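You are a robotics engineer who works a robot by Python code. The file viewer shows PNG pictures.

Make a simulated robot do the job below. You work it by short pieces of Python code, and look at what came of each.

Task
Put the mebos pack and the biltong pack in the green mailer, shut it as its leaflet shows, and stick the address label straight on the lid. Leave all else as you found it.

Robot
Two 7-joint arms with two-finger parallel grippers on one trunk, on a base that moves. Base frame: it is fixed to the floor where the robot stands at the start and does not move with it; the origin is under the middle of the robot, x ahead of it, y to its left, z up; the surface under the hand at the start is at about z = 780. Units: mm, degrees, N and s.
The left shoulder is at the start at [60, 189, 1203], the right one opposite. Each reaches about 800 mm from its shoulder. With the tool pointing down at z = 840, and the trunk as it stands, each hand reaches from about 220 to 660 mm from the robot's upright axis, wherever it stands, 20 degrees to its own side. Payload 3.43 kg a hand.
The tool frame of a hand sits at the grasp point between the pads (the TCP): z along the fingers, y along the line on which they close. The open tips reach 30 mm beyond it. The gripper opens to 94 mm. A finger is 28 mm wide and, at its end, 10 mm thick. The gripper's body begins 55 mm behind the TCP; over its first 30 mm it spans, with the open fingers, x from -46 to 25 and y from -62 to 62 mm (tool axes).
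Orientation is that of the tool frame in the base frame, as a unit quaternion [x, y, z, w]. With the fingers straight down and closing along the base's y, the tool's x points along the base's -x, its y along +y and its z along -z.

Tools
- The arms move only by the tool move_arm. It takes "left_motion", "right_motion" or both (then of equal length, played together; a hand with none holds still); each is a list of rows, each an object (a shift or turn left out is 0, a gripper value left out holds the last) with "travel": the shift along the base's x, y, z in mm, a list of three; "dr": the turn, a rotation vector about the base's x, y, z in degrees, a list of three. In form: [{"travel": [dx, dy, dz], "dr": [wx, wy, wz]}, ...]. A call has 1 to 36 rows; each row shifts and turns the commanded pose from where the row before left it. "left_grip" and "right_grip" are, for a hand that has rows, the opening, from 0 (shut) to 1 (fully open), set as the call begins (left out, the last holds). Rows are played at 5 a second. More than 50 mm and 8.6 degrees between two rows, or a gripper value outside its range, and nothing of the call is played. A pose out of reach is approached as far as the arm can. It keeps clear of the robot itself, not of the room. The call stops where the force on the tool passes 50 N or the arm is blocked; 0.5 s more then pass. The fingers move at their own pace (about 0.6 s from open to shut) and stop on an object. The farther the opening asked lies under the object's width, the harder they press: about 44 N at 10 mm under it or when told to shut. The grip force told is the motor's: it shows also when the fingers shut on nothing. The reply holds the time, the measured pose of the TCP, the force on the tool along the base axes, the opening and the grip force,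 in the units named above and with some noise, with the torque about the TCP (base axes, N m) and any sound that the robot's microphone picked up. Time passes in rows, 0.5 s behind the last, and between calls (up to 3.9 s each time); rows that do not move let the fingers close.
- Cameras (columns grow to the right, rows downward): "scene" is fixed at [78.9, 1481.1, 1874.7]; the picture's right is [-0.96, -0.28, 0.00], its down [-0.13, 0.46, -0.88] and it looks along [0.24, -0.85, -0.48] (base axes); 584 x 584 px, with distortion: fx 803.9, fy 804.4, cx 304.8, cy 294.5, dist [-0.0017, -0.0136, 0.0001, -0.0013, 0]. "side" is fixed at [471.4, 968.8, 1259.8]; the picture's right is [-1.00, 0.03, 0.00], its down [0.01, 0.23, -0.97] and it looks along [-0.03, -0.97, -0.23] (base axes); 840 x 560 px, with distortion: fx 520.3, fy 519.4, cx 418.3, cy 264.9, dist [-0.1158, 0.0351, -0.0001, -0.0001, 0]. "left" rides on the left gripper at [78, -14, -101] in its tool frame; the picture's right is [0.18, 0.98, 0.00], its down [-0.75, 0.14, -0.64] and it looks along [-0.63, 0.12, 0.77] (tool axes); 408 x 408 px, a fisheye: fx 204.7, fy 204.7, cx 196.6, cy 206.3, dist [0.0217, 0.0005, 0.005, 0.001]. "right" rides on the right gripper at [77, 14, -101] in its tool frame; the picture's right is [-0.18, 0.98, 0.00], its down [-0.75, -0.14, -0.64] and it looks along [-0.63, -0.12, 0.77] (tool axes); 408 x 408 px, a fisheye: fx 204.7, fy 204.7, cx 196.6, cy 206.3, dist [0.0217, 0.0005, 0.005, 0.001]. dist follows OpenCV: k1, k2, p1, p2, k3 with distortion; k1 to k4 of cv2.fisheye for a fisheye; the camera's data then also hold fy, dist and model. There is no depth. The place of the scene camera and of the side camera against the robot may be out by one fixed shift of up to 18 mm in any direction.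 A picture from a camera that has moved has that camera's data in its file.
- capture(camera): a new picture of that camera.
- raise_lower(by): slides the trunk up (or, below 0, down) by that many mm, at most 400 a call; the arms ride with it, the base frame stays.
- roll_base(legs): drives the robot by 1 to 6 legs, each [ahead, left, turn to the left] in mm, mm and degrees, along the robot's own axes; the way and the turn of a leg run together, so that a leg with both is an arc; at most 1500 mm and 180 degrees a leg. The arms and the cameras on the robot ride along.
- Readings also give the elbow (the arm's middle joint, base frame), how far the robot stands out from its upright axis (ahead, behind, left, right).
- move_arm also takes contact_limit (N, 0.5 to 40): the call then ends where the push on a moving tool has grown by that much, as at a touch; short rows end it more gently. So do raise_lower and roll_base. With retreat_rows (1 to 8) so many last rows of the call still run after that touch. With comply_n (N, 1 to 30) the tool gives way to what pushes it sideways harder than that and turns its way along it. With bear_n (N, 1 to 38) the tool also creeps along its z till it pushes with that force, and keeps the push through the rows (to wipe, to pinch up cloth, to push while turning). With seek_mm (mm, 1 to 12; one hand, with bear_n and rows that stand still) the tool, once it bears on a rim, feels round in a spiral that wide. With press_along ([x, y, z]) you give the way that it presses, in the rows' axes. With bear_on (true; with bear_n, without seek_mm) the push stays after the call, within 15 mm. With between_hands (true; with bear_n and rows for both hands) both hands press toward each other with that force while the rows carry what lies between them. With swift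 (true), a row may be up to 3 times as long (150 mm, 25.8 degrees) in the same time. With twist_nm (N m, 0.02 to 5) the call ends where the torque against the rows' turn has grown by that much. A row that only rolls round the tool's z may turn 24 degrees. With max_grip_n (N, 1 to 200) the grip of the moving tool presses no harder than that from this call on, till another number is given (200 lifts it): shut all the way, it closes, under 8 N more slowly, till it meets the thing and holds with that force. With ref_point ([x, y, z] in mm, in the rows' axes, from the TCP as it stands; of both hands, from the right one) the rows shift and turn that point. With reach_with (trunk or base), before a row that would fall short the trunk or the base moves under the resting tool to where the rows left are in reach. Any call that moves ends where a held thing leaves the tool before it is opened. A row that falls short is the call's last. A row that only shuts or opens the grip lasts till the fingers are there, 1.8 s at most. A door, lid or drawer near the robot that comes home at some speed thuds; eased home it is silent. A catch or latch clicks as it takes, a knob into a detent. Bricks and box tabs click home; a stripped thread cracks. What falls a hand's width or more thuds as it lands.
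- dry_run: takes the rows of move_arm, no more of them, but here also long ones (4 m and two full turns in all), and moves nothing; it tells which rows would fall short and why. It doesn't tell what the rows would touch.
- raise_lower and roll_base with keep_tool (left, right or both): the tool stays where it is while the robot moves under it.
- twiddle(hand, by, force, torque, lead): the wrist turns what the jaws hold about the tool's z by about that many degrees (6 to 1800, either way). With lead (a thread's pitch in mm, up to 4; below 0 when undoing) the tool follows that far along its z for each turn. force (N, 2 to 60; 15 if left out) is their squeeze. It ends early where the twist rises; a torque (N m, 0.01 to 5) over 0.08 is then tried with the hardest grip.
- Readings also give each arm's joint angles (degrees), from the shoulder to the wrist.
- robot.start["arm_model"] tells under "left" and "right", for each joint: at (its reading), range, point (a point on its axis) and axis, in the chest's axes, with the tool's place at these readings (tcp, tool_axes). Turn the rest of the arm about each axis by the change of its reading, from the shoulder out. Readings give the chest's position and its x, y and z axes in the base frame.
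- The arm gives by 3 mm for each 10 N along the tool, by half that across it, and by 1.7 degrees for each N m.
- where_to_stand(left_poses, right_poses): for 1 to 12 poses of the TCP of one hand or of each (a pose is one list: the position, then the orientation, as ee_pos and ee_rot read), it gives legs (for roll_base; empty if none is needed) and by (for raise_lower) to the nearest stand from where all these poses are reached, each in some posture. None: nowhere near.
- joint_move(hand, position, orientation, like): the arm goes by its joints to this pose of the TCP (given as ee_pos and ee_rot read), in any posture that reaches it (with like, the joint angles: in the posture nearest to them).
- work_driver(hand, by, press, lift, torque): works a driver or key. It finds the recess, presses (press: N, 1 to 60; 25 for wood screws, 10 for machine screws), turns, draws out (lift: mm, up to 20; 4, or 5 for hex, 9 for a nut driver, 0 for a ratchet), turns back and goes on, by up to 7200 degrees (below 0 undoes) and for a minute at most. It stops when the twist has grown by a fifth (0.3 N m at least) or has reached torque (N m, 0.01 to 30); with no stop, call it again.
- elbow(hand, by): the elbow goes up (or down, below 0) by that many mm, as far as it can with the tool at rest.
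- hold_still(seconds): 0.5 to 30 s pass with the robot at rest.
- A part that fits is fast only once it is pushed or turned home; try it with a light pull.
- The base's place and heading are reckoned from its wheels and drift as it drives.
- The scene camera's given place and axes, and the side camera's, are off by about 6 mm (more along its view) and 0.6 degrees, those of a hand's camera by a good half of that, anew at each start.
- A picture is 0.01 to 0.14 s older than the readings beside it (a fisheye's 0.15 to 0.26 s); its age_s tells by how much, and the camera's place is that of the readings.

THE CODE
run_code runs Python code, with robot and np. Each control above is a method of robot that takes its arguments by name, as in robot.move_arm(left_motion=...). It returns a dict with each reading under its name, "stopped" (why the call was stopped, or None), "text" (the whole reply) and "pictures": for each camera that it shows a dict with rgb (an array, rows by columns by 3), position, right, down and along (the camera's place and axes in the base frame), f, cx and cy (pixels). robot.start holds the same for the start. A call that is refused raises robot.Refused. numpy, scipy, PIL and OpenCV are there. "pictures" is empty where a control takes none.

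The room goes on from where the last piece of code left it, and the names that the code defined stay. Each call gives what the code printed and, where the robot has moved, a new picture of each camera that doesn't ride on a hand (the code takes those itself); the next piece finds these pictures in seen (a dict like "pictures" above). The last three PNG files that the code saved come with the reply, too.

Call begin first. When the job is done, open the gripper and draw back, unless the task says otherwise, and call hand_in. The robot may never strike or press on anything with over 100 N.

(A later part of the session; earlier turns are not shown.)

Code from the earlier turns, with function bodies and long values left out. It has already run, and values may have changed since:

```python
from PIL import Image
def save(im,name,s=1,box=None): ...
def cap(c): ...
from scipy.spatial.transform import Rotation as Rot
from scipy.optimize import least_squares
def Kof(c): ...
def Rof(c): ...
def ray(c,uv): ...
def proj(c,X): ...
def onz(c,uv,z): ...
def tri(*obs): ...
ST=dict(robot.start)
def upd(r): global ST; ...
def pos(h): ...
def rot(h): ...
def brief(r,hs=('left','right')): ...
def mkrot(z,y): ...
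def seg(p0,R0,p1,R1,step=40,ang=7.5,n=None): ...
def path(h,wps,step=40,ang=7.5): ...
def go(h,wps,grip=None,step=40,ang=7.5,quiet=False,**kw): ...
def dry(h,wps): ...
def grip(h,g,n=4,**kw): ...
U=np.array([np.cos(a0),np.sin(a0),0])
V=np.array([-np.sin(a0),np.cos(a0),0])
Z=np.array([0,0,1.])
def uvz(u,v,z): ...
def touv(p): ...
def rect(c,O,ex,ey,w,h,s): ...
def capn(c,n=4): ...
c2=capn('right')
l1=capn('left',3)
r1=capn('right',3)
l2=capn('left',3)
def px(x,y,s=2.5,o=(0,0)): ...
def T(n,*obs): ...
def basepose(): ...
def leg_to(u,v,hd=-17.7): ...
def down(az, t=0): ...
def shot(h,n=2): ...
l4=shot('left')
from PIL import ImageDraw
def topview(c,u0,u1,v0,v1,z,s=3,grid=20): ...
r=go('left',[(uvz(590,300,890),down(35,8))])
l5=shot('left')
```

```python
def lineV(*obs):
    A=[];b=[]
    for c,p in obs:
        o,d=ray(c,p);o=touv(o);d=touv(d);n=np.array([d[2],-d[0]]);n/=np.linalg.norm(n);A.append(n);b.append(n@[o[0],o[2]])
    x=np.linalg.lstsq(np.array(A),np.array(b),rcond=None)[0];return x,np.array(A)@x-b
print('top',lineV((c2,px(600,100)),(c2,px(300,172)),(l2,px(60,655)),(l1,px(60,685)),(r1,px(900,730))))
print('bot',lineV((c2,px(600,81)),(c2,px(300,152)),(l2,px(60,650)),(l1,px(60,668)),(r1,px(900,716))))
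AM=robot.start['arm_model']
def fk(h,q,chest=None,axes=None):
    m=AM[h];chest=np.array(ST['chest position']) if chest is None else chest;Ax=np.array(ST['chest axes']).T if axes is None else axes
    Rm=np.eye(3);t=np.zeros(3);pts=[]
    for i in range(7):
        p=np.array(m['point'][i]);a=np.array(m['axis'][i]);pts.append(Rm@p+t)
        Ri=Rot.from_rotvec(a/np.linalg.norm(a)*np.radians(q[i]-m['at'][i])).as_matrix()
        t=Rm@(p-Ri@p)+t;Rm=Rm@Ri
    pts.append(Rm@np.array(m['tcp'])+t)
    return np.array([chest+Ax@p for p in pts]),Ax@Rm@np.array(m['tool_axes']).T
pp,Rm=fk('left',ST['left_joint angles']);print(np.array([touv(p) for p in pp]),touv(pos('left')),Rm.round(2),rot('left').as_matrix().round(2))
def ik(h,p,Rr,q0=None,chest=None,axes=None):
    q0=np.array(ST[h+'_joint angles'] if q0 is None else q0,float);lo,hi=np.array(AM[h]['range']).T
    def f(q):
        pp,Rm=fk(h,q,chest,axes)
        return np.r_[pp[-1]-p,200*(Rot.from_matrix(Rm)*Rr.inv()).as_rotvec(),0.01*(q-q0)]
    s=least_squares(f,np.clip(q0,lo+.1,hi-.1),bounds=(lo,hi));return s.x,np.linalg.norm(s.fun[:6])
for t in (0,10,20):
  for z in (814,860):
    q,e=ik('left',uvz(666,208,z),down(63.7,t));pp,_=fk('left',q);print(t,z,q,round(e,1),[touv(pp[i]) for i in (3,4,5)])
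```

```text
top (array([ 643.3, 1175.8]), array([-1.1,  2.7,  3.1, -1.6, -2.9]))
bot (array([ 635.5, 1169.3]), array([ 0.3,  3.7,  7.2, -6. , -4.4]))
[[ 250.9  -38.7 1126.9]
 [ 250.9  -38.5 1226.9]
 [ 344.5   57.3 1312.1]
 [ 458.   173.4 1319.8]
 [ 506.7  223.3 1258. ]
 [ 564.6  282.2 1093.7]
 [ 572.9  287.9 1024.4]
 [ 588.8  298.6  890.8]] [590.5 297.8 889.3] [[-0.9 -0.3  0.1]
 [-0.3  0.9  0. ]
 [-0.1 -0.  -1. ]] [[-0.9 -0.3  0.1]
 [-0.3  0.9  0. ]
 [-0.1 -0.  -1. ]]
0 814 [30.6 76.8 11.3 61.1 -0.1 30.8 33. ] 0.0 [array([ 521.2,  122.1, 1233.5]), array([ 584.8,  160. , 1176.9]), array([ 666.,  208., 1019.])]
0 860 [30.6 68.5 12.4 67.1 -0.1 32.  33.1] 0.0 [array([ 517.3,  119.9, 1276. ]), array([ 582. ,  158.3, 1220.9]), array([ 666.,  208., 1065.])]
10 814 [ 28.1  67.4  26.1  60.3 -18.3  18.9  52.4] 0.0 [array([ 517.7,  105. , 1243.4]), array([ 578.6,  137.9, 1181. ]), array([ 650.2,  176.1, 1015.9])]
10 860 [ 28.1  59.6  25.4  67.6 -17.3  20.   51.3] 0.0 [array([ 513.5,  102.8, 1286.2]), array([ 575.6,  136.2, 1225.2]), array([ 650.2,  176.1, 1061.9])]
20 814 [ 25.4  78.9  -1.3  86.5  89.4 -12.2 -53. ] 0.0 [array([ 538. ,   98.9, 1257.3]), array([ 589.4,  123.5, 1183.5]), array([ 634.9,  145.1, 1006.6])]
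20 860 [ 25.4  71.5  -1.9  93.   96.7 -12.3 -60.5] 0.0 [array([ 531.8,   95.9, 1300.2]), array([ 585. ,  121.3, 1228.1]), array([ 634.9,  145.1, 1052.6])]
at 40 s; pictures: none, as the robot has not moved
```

```python
def grid3(us,vs,zs): return np.array([uvz(u,v,z) for u in us for v in vs for z in zs])
OBS={'shelf':grid3([635,680],np.arange(-100,400,10),[1162,1178]),
     'lid':np.vstack([grid3([446],np.arange(225,420,10),np.arange(860,1081,10)),grid3([446],np.arange(152,495,10),np.arange(865,996,10))])}
def caps(h,q,**k):
    pp,Rm=fk(h,q,**k);tc=pp[-1]
    def tl(x,y,z): return tc+Rm@np.array([x,y,z])
    sg=-1 if h=='left' else 1
    return [('upper',pp[2],pp[3],58),('fore',pp[4],pp[5],38),('wrist',pp[5],pp[6],48),('body',tl(-10,-35,-80),tl(-10,35,-80),36),('cam',tl(78,14*sg,-101),tl(95,14*sg,-120),24)]
def clear(h,q,obs=None,**k):
    out={}
    for n,O in (obs or OBS).items():
        best=(1e9,'')
        for nm,a,b,rad in caps(h,q,**k):
            t=np.clip((O-a)@(b-a)/((b-a)@(b-a)),0,1);d=np.linalg.norm(O-a-t[:,None]*(b-a),axis=1).min()-rad
            if d<best[0]:best=(round(float(d)),nm)
        out[n]=best
    return out
def chk(h,wps,**k):
    q=None
    for p,Rr in wps:
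        q,e=ik(h,p,Rr,q,**k);print(touv(p),q,round(e,1),clear(h,q,**k))
print(clear('left',ST['left_joint angles']))
chk('left',[(uvz(615,345,850),down(0)),(uvz(615,345,814),down(0)),(uvz(615,345,860),down(0)),(uvz(570,200,900),down(45)),(uvz(550,70,940),down(45)),(uvz(510,60,1000),down(20)),(uvz(375,60,1000),down(0)),(uvz(365,200,960),down(0)),(uvz(372,350,930),down(0)),(uvz(375,350,817),down(0))])
dry('left',[(uvz(615,345,850),down(0)),(uvz(615,345,814),down(0))])
```

```text
{'shelf': (50, 'wrist'), 'lid': (36, 'cam')}
[615. 345. 850.] [ 46.4  81.3   4.3  50.9  -0.1  43.4 -46.5] 0.0 {'shelf': (37, 'fore'), 'lid': (50, 'cam')}
[615. 345. 814.] [ 46.4  89.1   2.6  44.5  -0.1  43.8 -46.5] 0.0 {'shelf': (58, 'fore'), 'lid': (50, 'cam')}
[615. 345. 860.] [ 46.3  79.6   4.4  52.6  -0.1  43.4 -46.5] 0.0 {'shelf': (32, 'fore'), 'lid': (50, 'cam')}
[570. 200. 900.] [36.6 49.8 19.9 92.4 -0.2 17.9  8.3] 0.0 {'shelf': (38, 'wrist'), 'lid': (53, 'cam')}
[550.  70. 940.] [ 19.8  34.4  25.5 111.7  -0.4   8.4  25.4] 0.0 {'shelf': (39, 'wrist'), 'lid': (67, 'body')}
[ 510.   60. 1000.] [ 20.7  20.6  24.1 124.5  -0.3  10.9  -0.5] 0.0 {'shelf': (77, 'wrist'), 'lid': (83, 'body')}
[ 375.   60. 1000.] [ 38.3  -4.4  48.3 135.9 -19.4   0.1 -19.1] 0.0 {'shelf': (212, 'wrist'), 'lid': (83, 'body')}
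[365. 200. 960.] [ 64.3  15.7  44.1 113.3  -0.2   6.8 -64.2] 0.0 {'shelf': (222, 'wrist'), 'lid': (35, 'body')}
[372. 350. 930.] [ 72.5  39.9  31.2  84.4  -0.   24.4 -72.7] 0.0 {'shelf': (216, 'wrist'), 'lid': (26, 'wrist')}
[375. 350. 817.] [ 72.1  59.3  31.7  71.7  -0.1  17.2 -72.3] 0.0 {'shelf': (234, 'fore'), 'lid': (23, 'wrist')}
every row is in reach
at 40 s; pictures: scene, side
```

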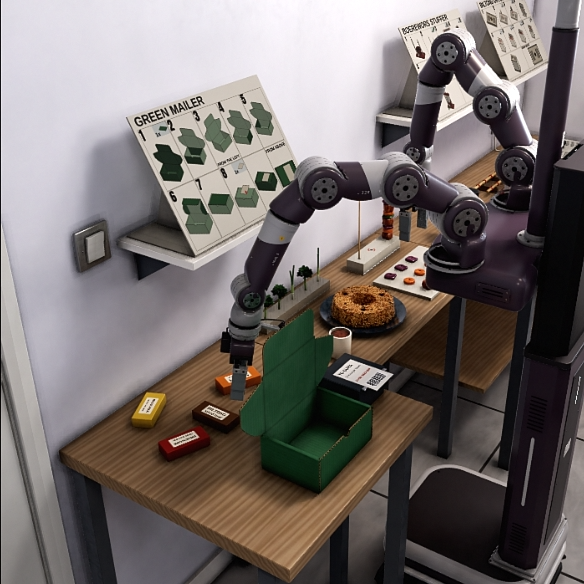

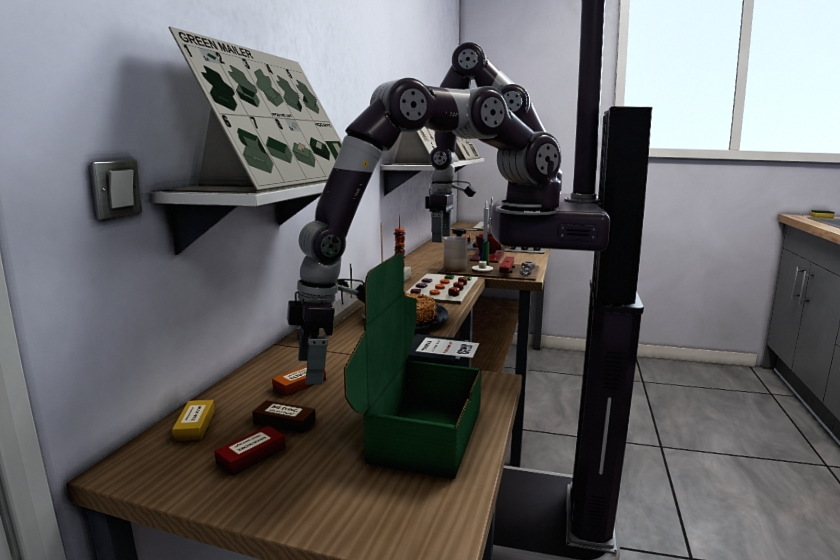

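```python
def settle(h,p,Rr,tol=0.8,**kw):
    for i in range(2):
        e=np.array(p)-pos(h);a=np.degrees((Rr*rot(h).inv()).magnitude())
        if np.linalg.norm(e)<tol and a<0.4:break
        r=upd(robot.move_arm(**{h+'_motion':seg(pos(h),rot(h),p,Rr)+[{'travel':[0,0,0]}]},**kw))
    return touv(pos(h))
r=go('left',[(uvz(618,345,850),down(0))],grip=0.64,step=25)
print(settle('left',uvz(618,345,850),down(0)),clear('left',ST['left_joint angles']))
l6=shot('left');save(l6,'a.png',2.5);save(topview(l6,540,740,260,480,803,4),'b.png')
```

```text
stopped=None t=42.1
 left p=[693.4, 141.8, 849.7] z=[0.0, -0.0, -1.0] y=[0.31, 0.95, -0.0] F=[0.0, -0.4, 0.7] M=[0.04, 0.01, -0.02] w=59.9 g=0.1 j=[46.4, 81.0, 5.2, 50.1, 0.4, 43.3, -46.9]
 # left joints allow a turn about the tool's z of: [120.0, -220.0]
[617.7 343.2 849.8] {'shelf': (35, 'fore'), 'lid': (52, 'cam')}
at 45 s; pictures: scene, side, a.png, b.png
```

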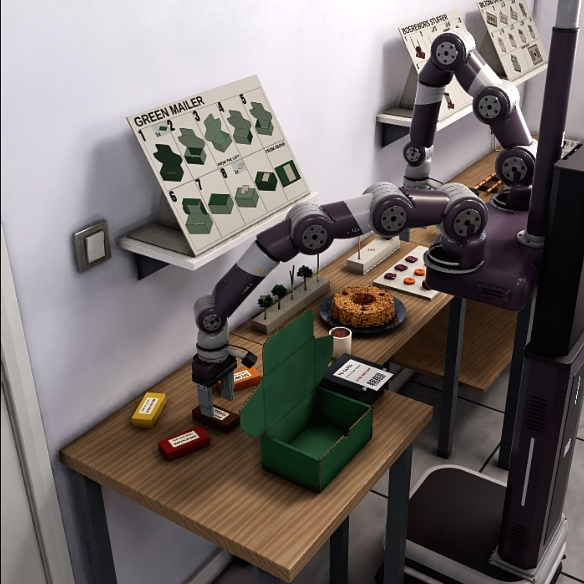

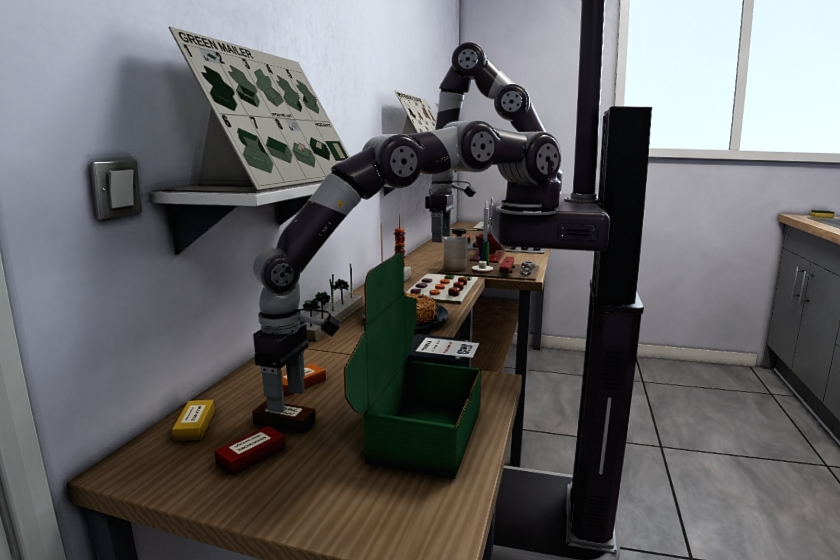

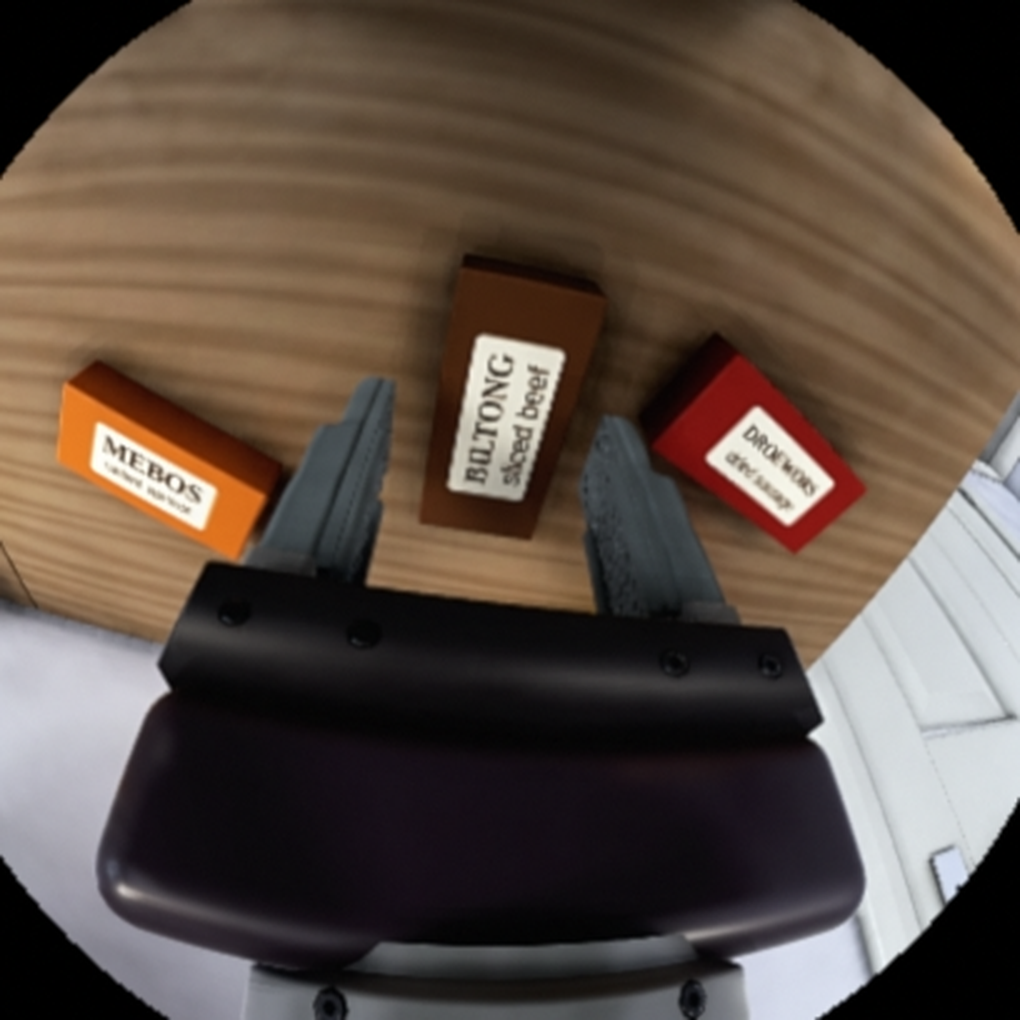

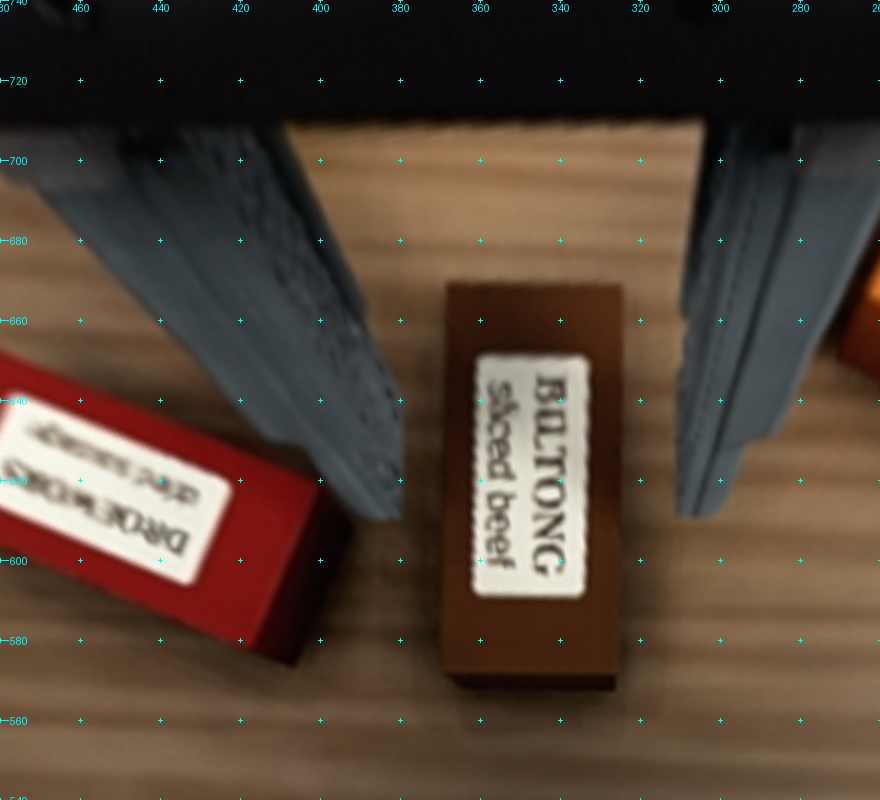

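```python
r=go('left',[(uvz(619.5,347.5,835),down(-0.5))],step=10)
print(touv(pos('left')))
r=go('left',[(uvz(619.5,347.5,806),down(-0.5))],step=3,contact_limit=3)
print(touv(pos('left')))
```

```text
stopped=None t=45.3
 left p=[695.3, 144.1, 836.3] z=[-0.0, 0.0, -1.0] y=[0.31, 0.95, 0.0] F=[0.7, -0.6, 0.2] M=[-0.01, 0.02, 0.02] w=59.9 g=0.0 j=[46.3, 85.4, 3.7, 45.7, -0.3, 45.2, -46.8]
 # left joints allow a turn about the tool's z of: [120.0, -220.0]
[618.6 348.7 836.3]
stopped=stopped in row 11 (left hand): the force on the tool changed by as much as was asked; the commanded pose now lies on the row's line, as far along as the tool got t=48.0
 left p=[695.8, 142.5, 810.4] z=[0.0, 0.0, -1.0] y=[0.31, 0.95, 0.0] F=[-0.6, 0.2, 1.7] M=[-0.04, 0.01, -0.05] w=59.9 g=0.7 j=[46.2, 90.9, 2.5, 41.1, -0.1, 45.3, -46.9]
 # left joints allow a turn about the tool's z of: [120.0, -220.0]
 # stopped in row 11 (left hand): the force on the tool changed by as much as was asked; the commanded pose now lies on the row's line, as far along as the tool got
[619.5 347.3 810.4]
at 48 s; pictures: scene, side
```

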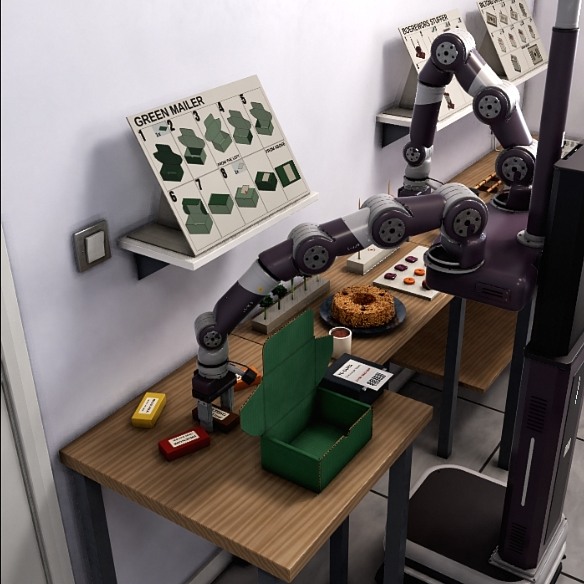

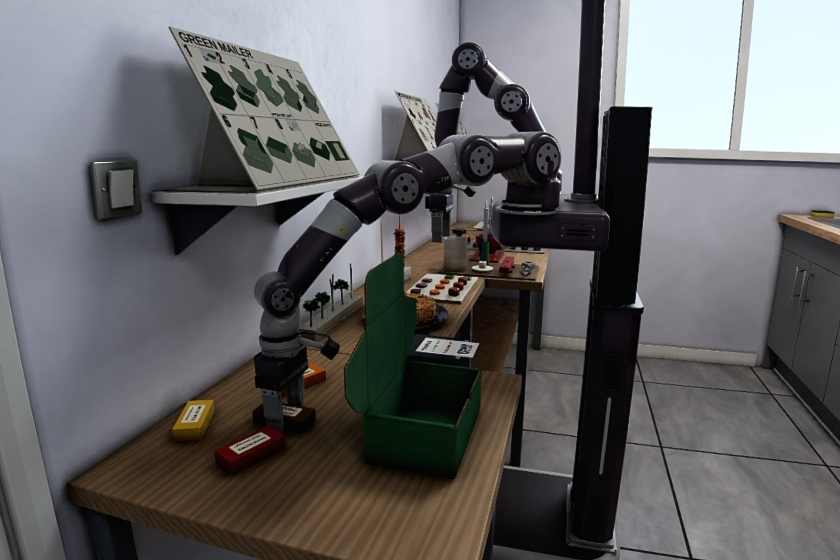

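```python
r=go('left',[(pos('left')+[0,0,3.5],None)],quiet=True)
r=grip('left',0,n=7,max_grip_n=15)
zg=pos('left')[2]
r=go('left',[(uvz(615,345,865),down(0))],step=15)
print(clear('left',ST['left_joint angles']))
if not r['stopped']:
    r=go('left',[(uvz(570,200,900),down(35)),(uvz(550,70,945),down(35)),(uvz(510,55,990),down(15)),(uvz(375,70,985),down(0)),(uvz(362,200,960),down(0)),(uvz(362,320,950),down(0))],step=30,ang=6)
l7=shot('left');save(l7,'a.png',2.5);save(topview(l7,260,480,180,460,860,4),'b.png')
```

```text
stopped=None t=51.1
 left p=[698.1, 143.4, 812.8] z=[0.01, 0.0, -1.0] y=[0.32, 0.95, 0.0] F=[-0.6, -0.8, 1.3] M=[-0.01, -0.02, -0.02] w=45.2 g=12.8 j=[46.2, 90.5, 2.6, 41.3, 0.0, 45.3, -46.9]
 # left joints allow a turn about the tool's z of: [120.0, -220.0]
stopped=None t=52.4
 left p=[688.8, 141.2, 864.6] z=[-0.0, 0.0, -1.0] y=[0.3, 0.96, -0.0] F=[-0.1, -0.5, 0.2] M=[-0.02, 0.0, -0.01] w=45.2 g=12.8 j=[46.4, 77.3, 6.6, 52.9, -0.2, 43.3, -46.0]
 # left joints allow a turn about the tool's z of: [120.0, -210.0]
{'shelf': (29, 'fore'), 'lid': (48, 'cam')}
stopped=None t=58.8
 left p=[442.3, 194.9, 948.8] z=[-0.0, -0.0, -1.0] y=[0.3, 0.95, -0.0] F=[-0.4, -0.9, 0.3] M=[0.0, -0.01, 0.03] w=45.2 g=12.5 j=[72.7, 31.2, 35.6, 91.0, 0.1, 22.4, -72.9]
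 # left joints allow a turn about the tool's z of: [100.0, -240.0]
at 59 s; pictures: scene, side, a.png, b.png
```

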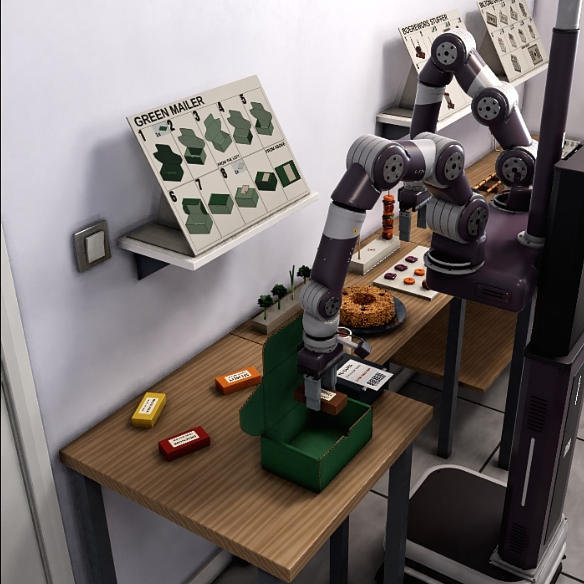

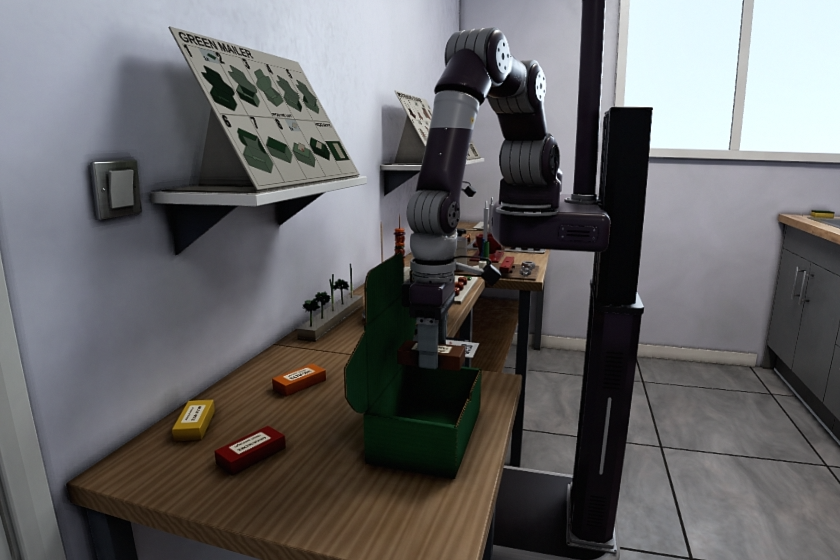

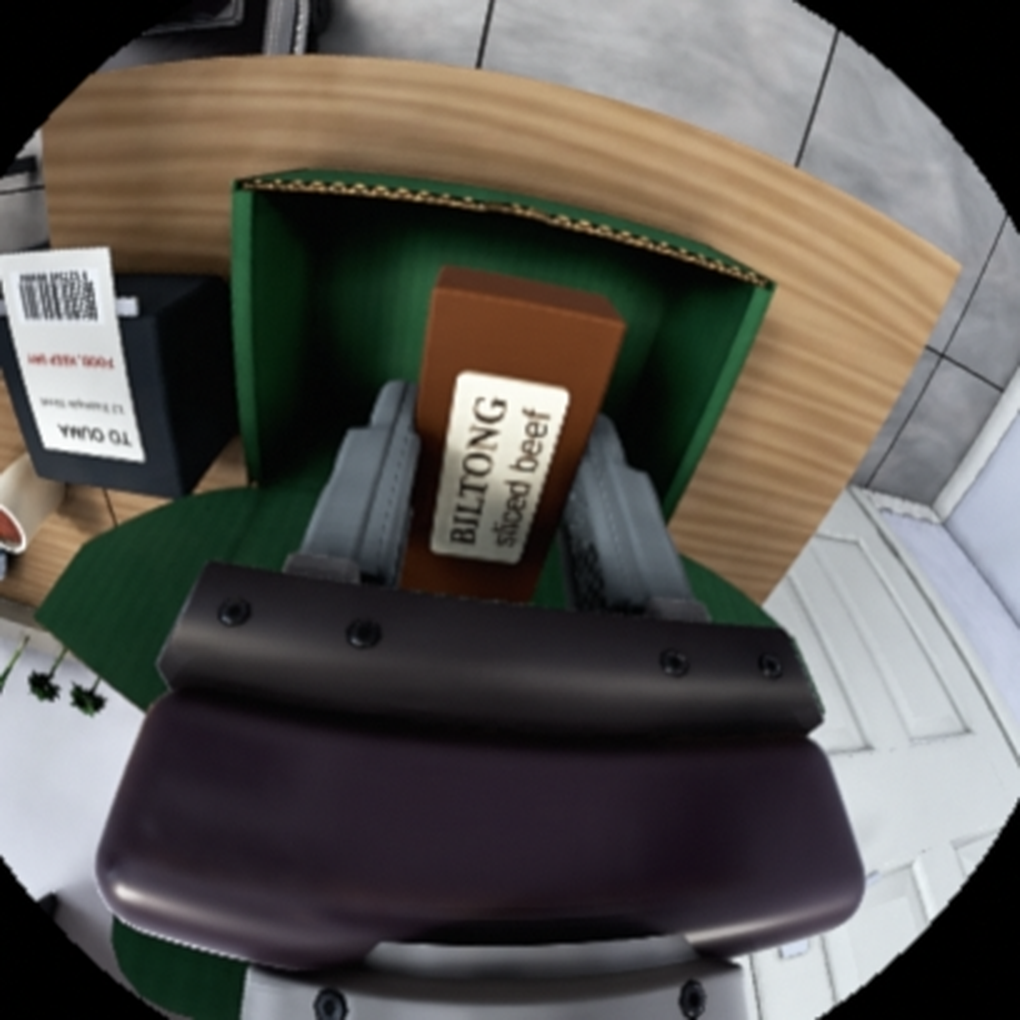

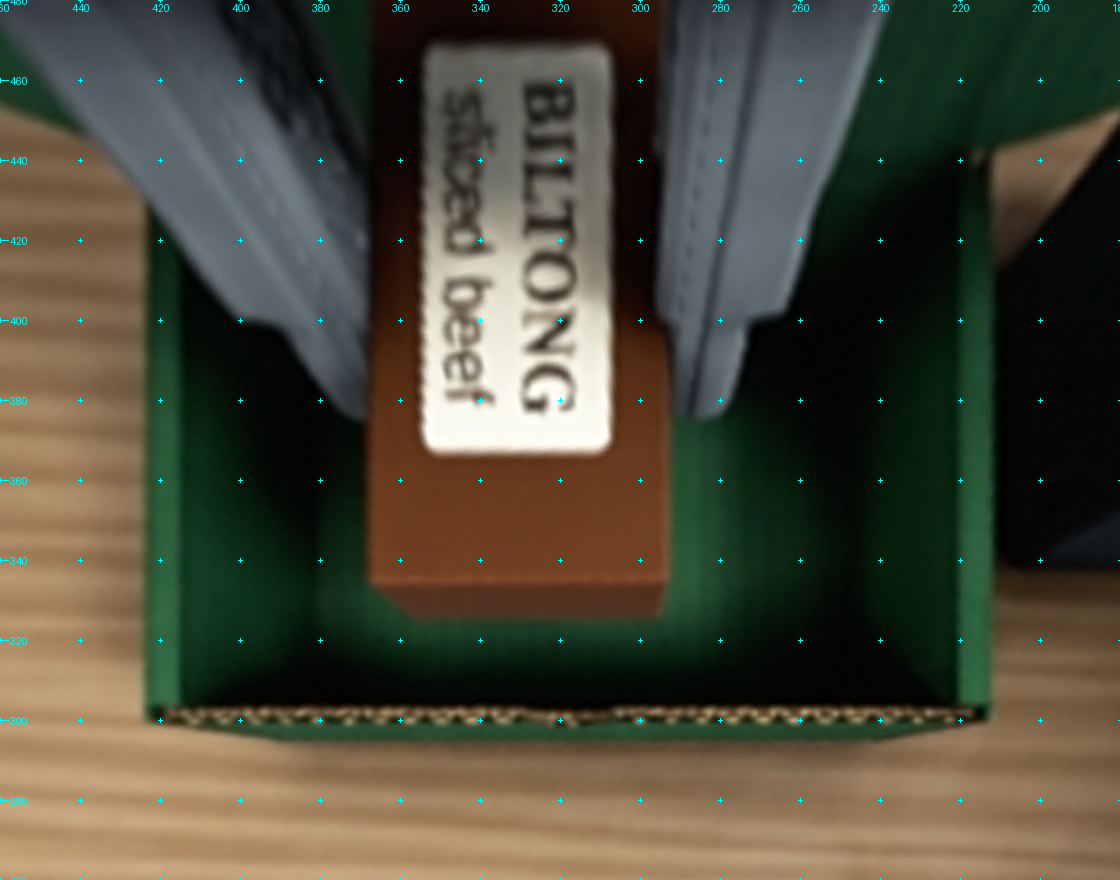

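```python
r=go('left',[(uvz(372,349,900),down(0)),(uvz(379,349,835),down(0))],step=20)
if not r['stopped']:
    r=go('left',[(uvz(379,349,810),down(0))],step=3,contact_limit=2.5)
    print(touv(pos('left')),zg)
    r=grip('left',0.58,n=4)
    r=go('left',[(uvz(377,349,880),down(0)),(uvz(362,320,960),down(0))],step=20)
l8=shot('left');save(l8,'a.png',2.5)
```

```text
stopped=None t=61.1
 left p=[468.7, 219.4, 836.8] z=[0.0, -0.0, -1.0] y=[0.3, 0.95, 0.0] F=[0.3, -0.9, -0.1] M=[0.02, 0.02, -0.01] w=45.2 g=12.9 j=[71.8, 54.6, 34.1, 72.4, 0.8, 19.0, -72.7]
 # left joints allow a turn about the tool's z of: [100.0, -240.0]
stopped=stopped in row 9 (left hand): the force on the tool changed by as much as was asked; the commanded pose now lies on the row's line, as far along as the tool got t=63.4
 left p=[465.0, 216.8, 815.9] z=[0.0, -0.0, -1.0] y=[0.3, 0.95, 0.0] F=[0.3, -1.3, 0.5] M=[-0.02, 0.0, 0.05] w=45.2 g=12.6 j=[71.9, 57.9, 34.3, 70.3, 0.8, 17.4, -72.9]
 # left joints allow a turn about the tool's z of: [100.0, -240.0]
 # stopped in row 9 (left hand): the force on the tool changed by as much as was asked; the commanded pose now lies on the row's line, as far along as the tool got
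[377.1 347.9 815.9] 812.8
stopped=None t=64.5
 left p=[465.4, 215.7, 816.5] z=[0.0, -0.0, -1.0] y=[0.3, 0.95, 0.0] F=[-0.9, -1.2, -0.1] M=[0.0, 0.04, 0.02] w=54.7 g=0.0 j=[71.8, 57.9, 34.3, 70.3, 0.7, 17.4, -72.7]
 # left joints allow a turn about the tool's z of: [100.0, -240.0]
stopped=None t=66.9
 left p=[443.5, 195.8, 959.0] z=[-0.0, 0.0, -1.0] y=[0.3, 0.95, -0.0] F=[0.0, 0.0, -0.2] M=[0.01, 0.0, -0.01] w=54.7 g=0.0 j=[72.4, 29.6, 35.4, 91.6, -0.4, 23.5, -72.2]
 # left joints allow a turn about the tool's z of: [100.0, -240.0]
at 68 s; pictures: scene, side, a.png
```

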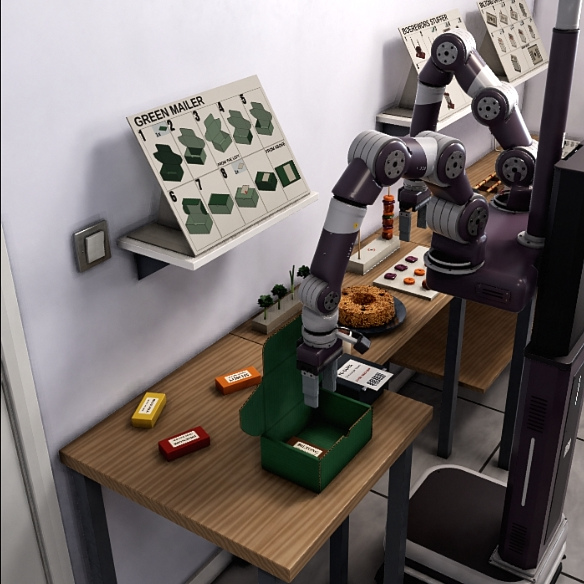

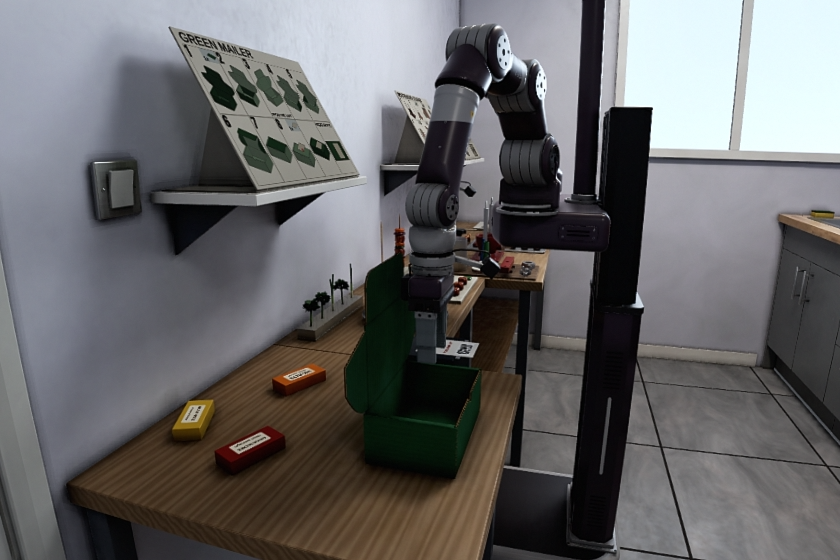

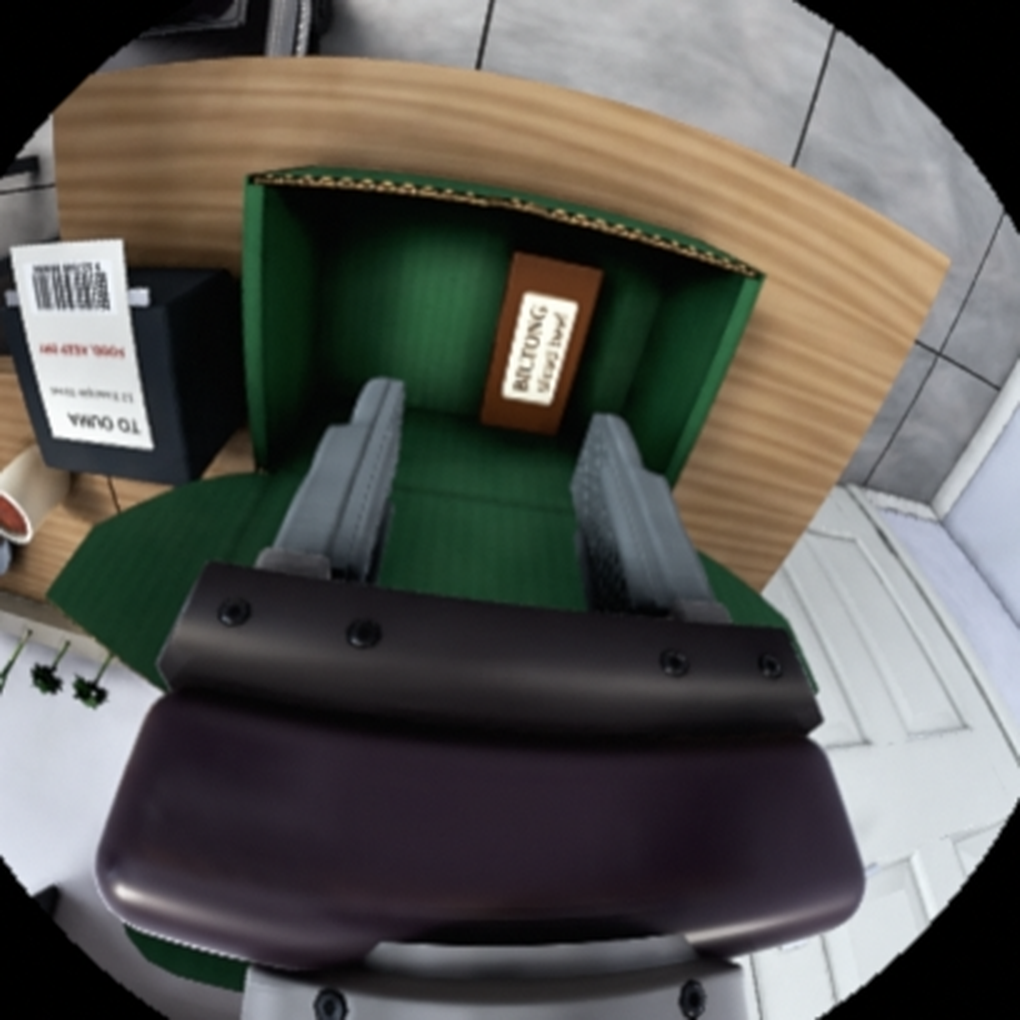

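```python
r=go('left',[(uvz(362,200,960),down(0)),(uvz(375,70,985),down(0)),(uvz(510,55,990),down(15)),(uvz(550,70,945),down(45)),(uvz(585,165,865),down(63.7))],step=35,ang=7,grip=0.66)
r=upd(robot.raise_lower(by=-90,keep_tool='both'));brief(r)
print(clear('left',ST['left_joint angles']),ST['chest position'])
chk('left',[(uvz(630,190,845),down(63.7)),(uvz(666,208,842),down(63.7)),(uvz(666,208,813),down(63.7))])
```

```text
stopped=None t=72.2
 left p=[604.7, -18.9, 864.3] z=[-0.0, -0.01, -1.0] y=[-0.72, 0.69, -0.0] F=[-0.4, -0.7, -0.7] M=[-0.01, 0.01, 0.01] w=61.5 g=0.1 j=[31.6, 43.1, 42.2, 76.1, 0.7, 18.5, 31.4]
 # left joints allow a turn about the tool's z of: [200.0, -140.0]
stopped=None t=74.2
 left p=[605.5, -20.2, 866.2] z=[-0.0, -0.0, -1.0] y=[-0.72, 0.69, -0.0] F=[0.2, -0.8, -0.2] M=[0.02, 0.01, 0.02] w=61.5 g=0.1 j=[31.5, 29.2, 40.5, 84.3, 0.3, 25.9, 31.7]
 right p=[377.6, -536.3, 1010.7] z=[0.0, 0.0, -1.0] y=[0.3, 0.95, 0.0] F=[0.3, -0.2, 0.0] M=[0.01, -0.03, -0.02] w=93.7 g=0.0 j=[-4.1, 16.3, -4.5, 140.1, 0.3, 28.1, 3.9]
{'shelf': (47, 'fore'), 'lid': (72, 'body')} [114.4, -275.7, 1138.6]
[630. 190. 845.] [30.9 42.2 34.3 71.2 -0.1 32.4 32.7] 0.0 {'shelf': (20, 'fore'), 'lid': (121, 'body')}
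[666. 208. 842.] [30.6 50.8 28.4 61.6 -0.1 39.2 33. ] 0.0 {'shelf': (3, 'fore'), 'lid': (136, 'fore')}
[666. 208. 813.] [30.6 55.2 28.5 59.1 -0.1 37.2 33. ] 0.0 {'shelf': (15, 'fore'), 'lid': (126, 'upper')}
at 74 s; pictures: scene, side
```

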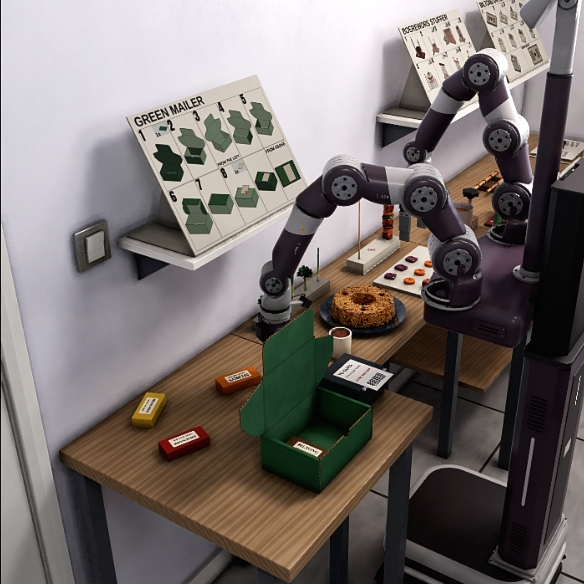

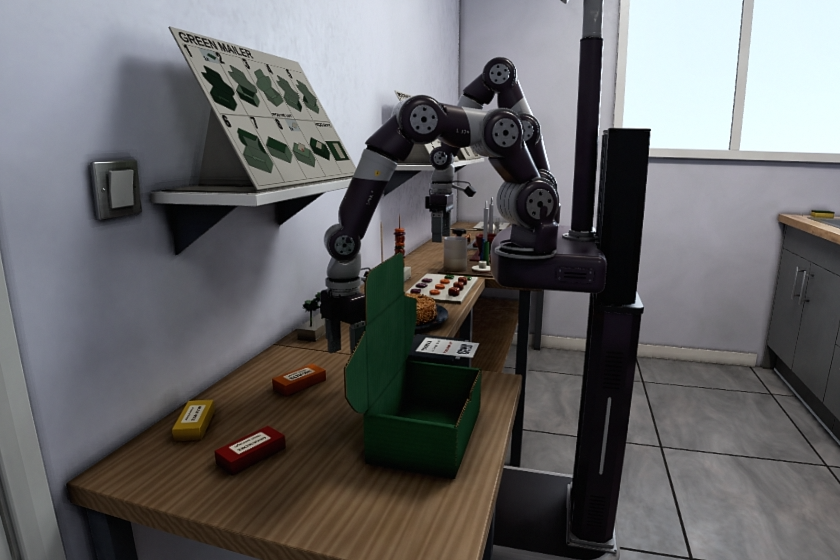

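```python
r=upd(robot.elbow(hand='left',by=-45));brief(r,('left',))
print(clear('left',ST['left_joint angles']),touv(ST['left_elbow']))
chk('left',[(uvz(630,190,845),down(63.7)),(uvz(666,208,842),down(63.7)),(uvz(666,208,813),down(63.7))])
```

```text
stopped=None t=75.5
 left p=[605.3, -21.1, 864.2] z=[-0.0, -0.0, -1.0] y=[-0.72, 0.69, -0.0] F=[0.0, -0.1, -0.2] M=[0.01, 0.01, 0.03] w=61.5 g=0.1 j=[31.5, 11.3, 78.1, 51.2, 0.2, 39.3, 31.9]
{'shelf': (57, 'wrist'), 'lid': (73, 'body')} [ 414.6   61.7 1259.6]
[630. 190. 845.] [31.  29.1 67.5 39.8 -0.  43.6 32.6] 0.0 {'shelf': (37, 'fore'), 'lid': (111, 'fore')}
[666. 208. 842.] [30.6 40.9 57.7 32.3 -0.  49.1 33. ] 0.0 {'shelf': (21, 'fore'), 'lid': (120, 'fore')}
[666. 208. 813.] [30.6 46.  56.7 30.2 -0.  47.  33. ] 0.0 {'shelf': (37, 'fore'), 'lid': (107, 'upper')}
at 76 s; pictures: scene, side
```

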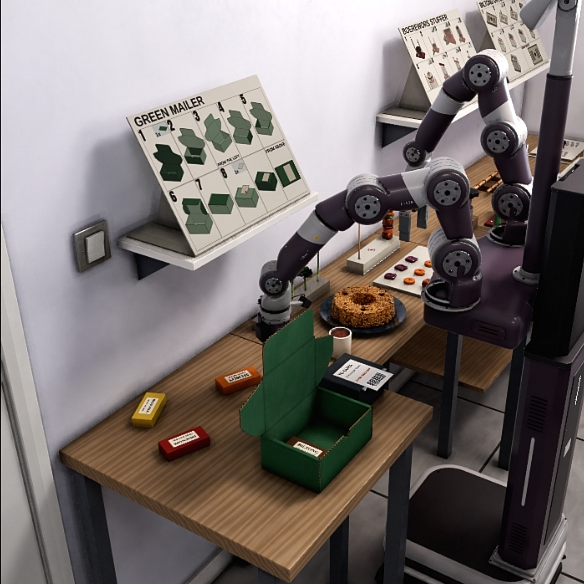

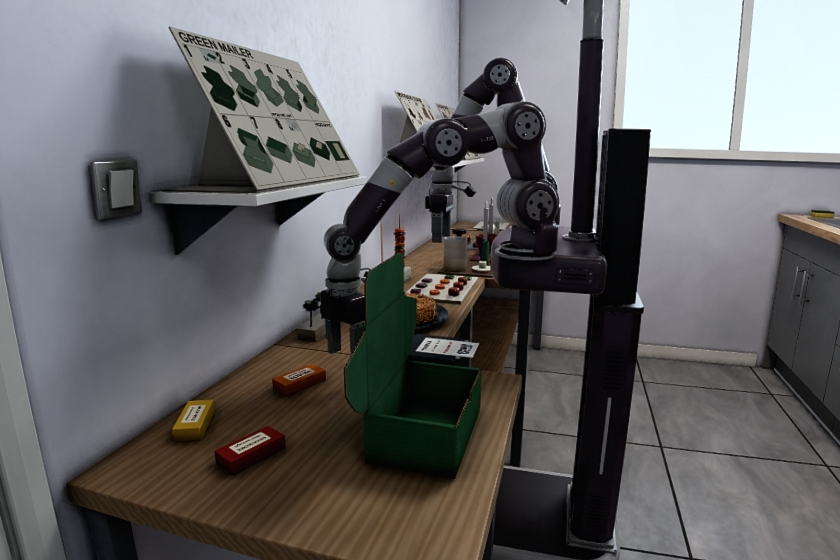

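```python
r=go('left',[(uvz(630,190,845),down(63.7))],step=15)
print(clear('left',ST['left_joint angles']))
r=go('left',[(uvz(665,207,840),down(63.7))],step=5,contact_limit=4)
print(clear('left',ST['left_joint angles']))
l9=shot('left');print(touv(pos('left')));save(l9,'a.png',2.5);save(topview(l9,590,740,120,300,803,5),'b.png')
```

```text
stopped=None t=76.8
 left p=[657.2, -11.6, 847.3] z=[-0.0, 0.01, -1.0] y=[-0.72, 0.69, 0.01] F=[0.0, 0.3, -0.1] M=[-0.03, -0.04, -0.01] w=61.5 g=0.0 j=[30.9, 27.8, 68.2, 40.2, -0.5, 43.7, 33.1]
 # left joints allow a turn about the tool's z of: [200.0, -140.0]
{'shelf': (36, 'fore'), 'lid': (111, 'fore')}
stopped=None t=79.0
 left p=[698.6, -4.3, 838.6] z=[-0.0, -0.0, -1.0] y=[-0.72, 0.69, -0.0] F=[-0.4, -0.2, -1.2] M=[-0.01, -0.02, 0.02] w=61.5 g=0.1 j=[30.8, 41.8, 54.0, 37.0, 0.2, 47.1, 32.6]
 # left joints allow a turn about the tool's z of: [200.0, -140.0]
{'shelf': (20, 'fore'), 'lid': (120, 'fore')}
[666.8 208.3 838.6]
at 80 s; pictures: scene, side, a.png, b.png
```

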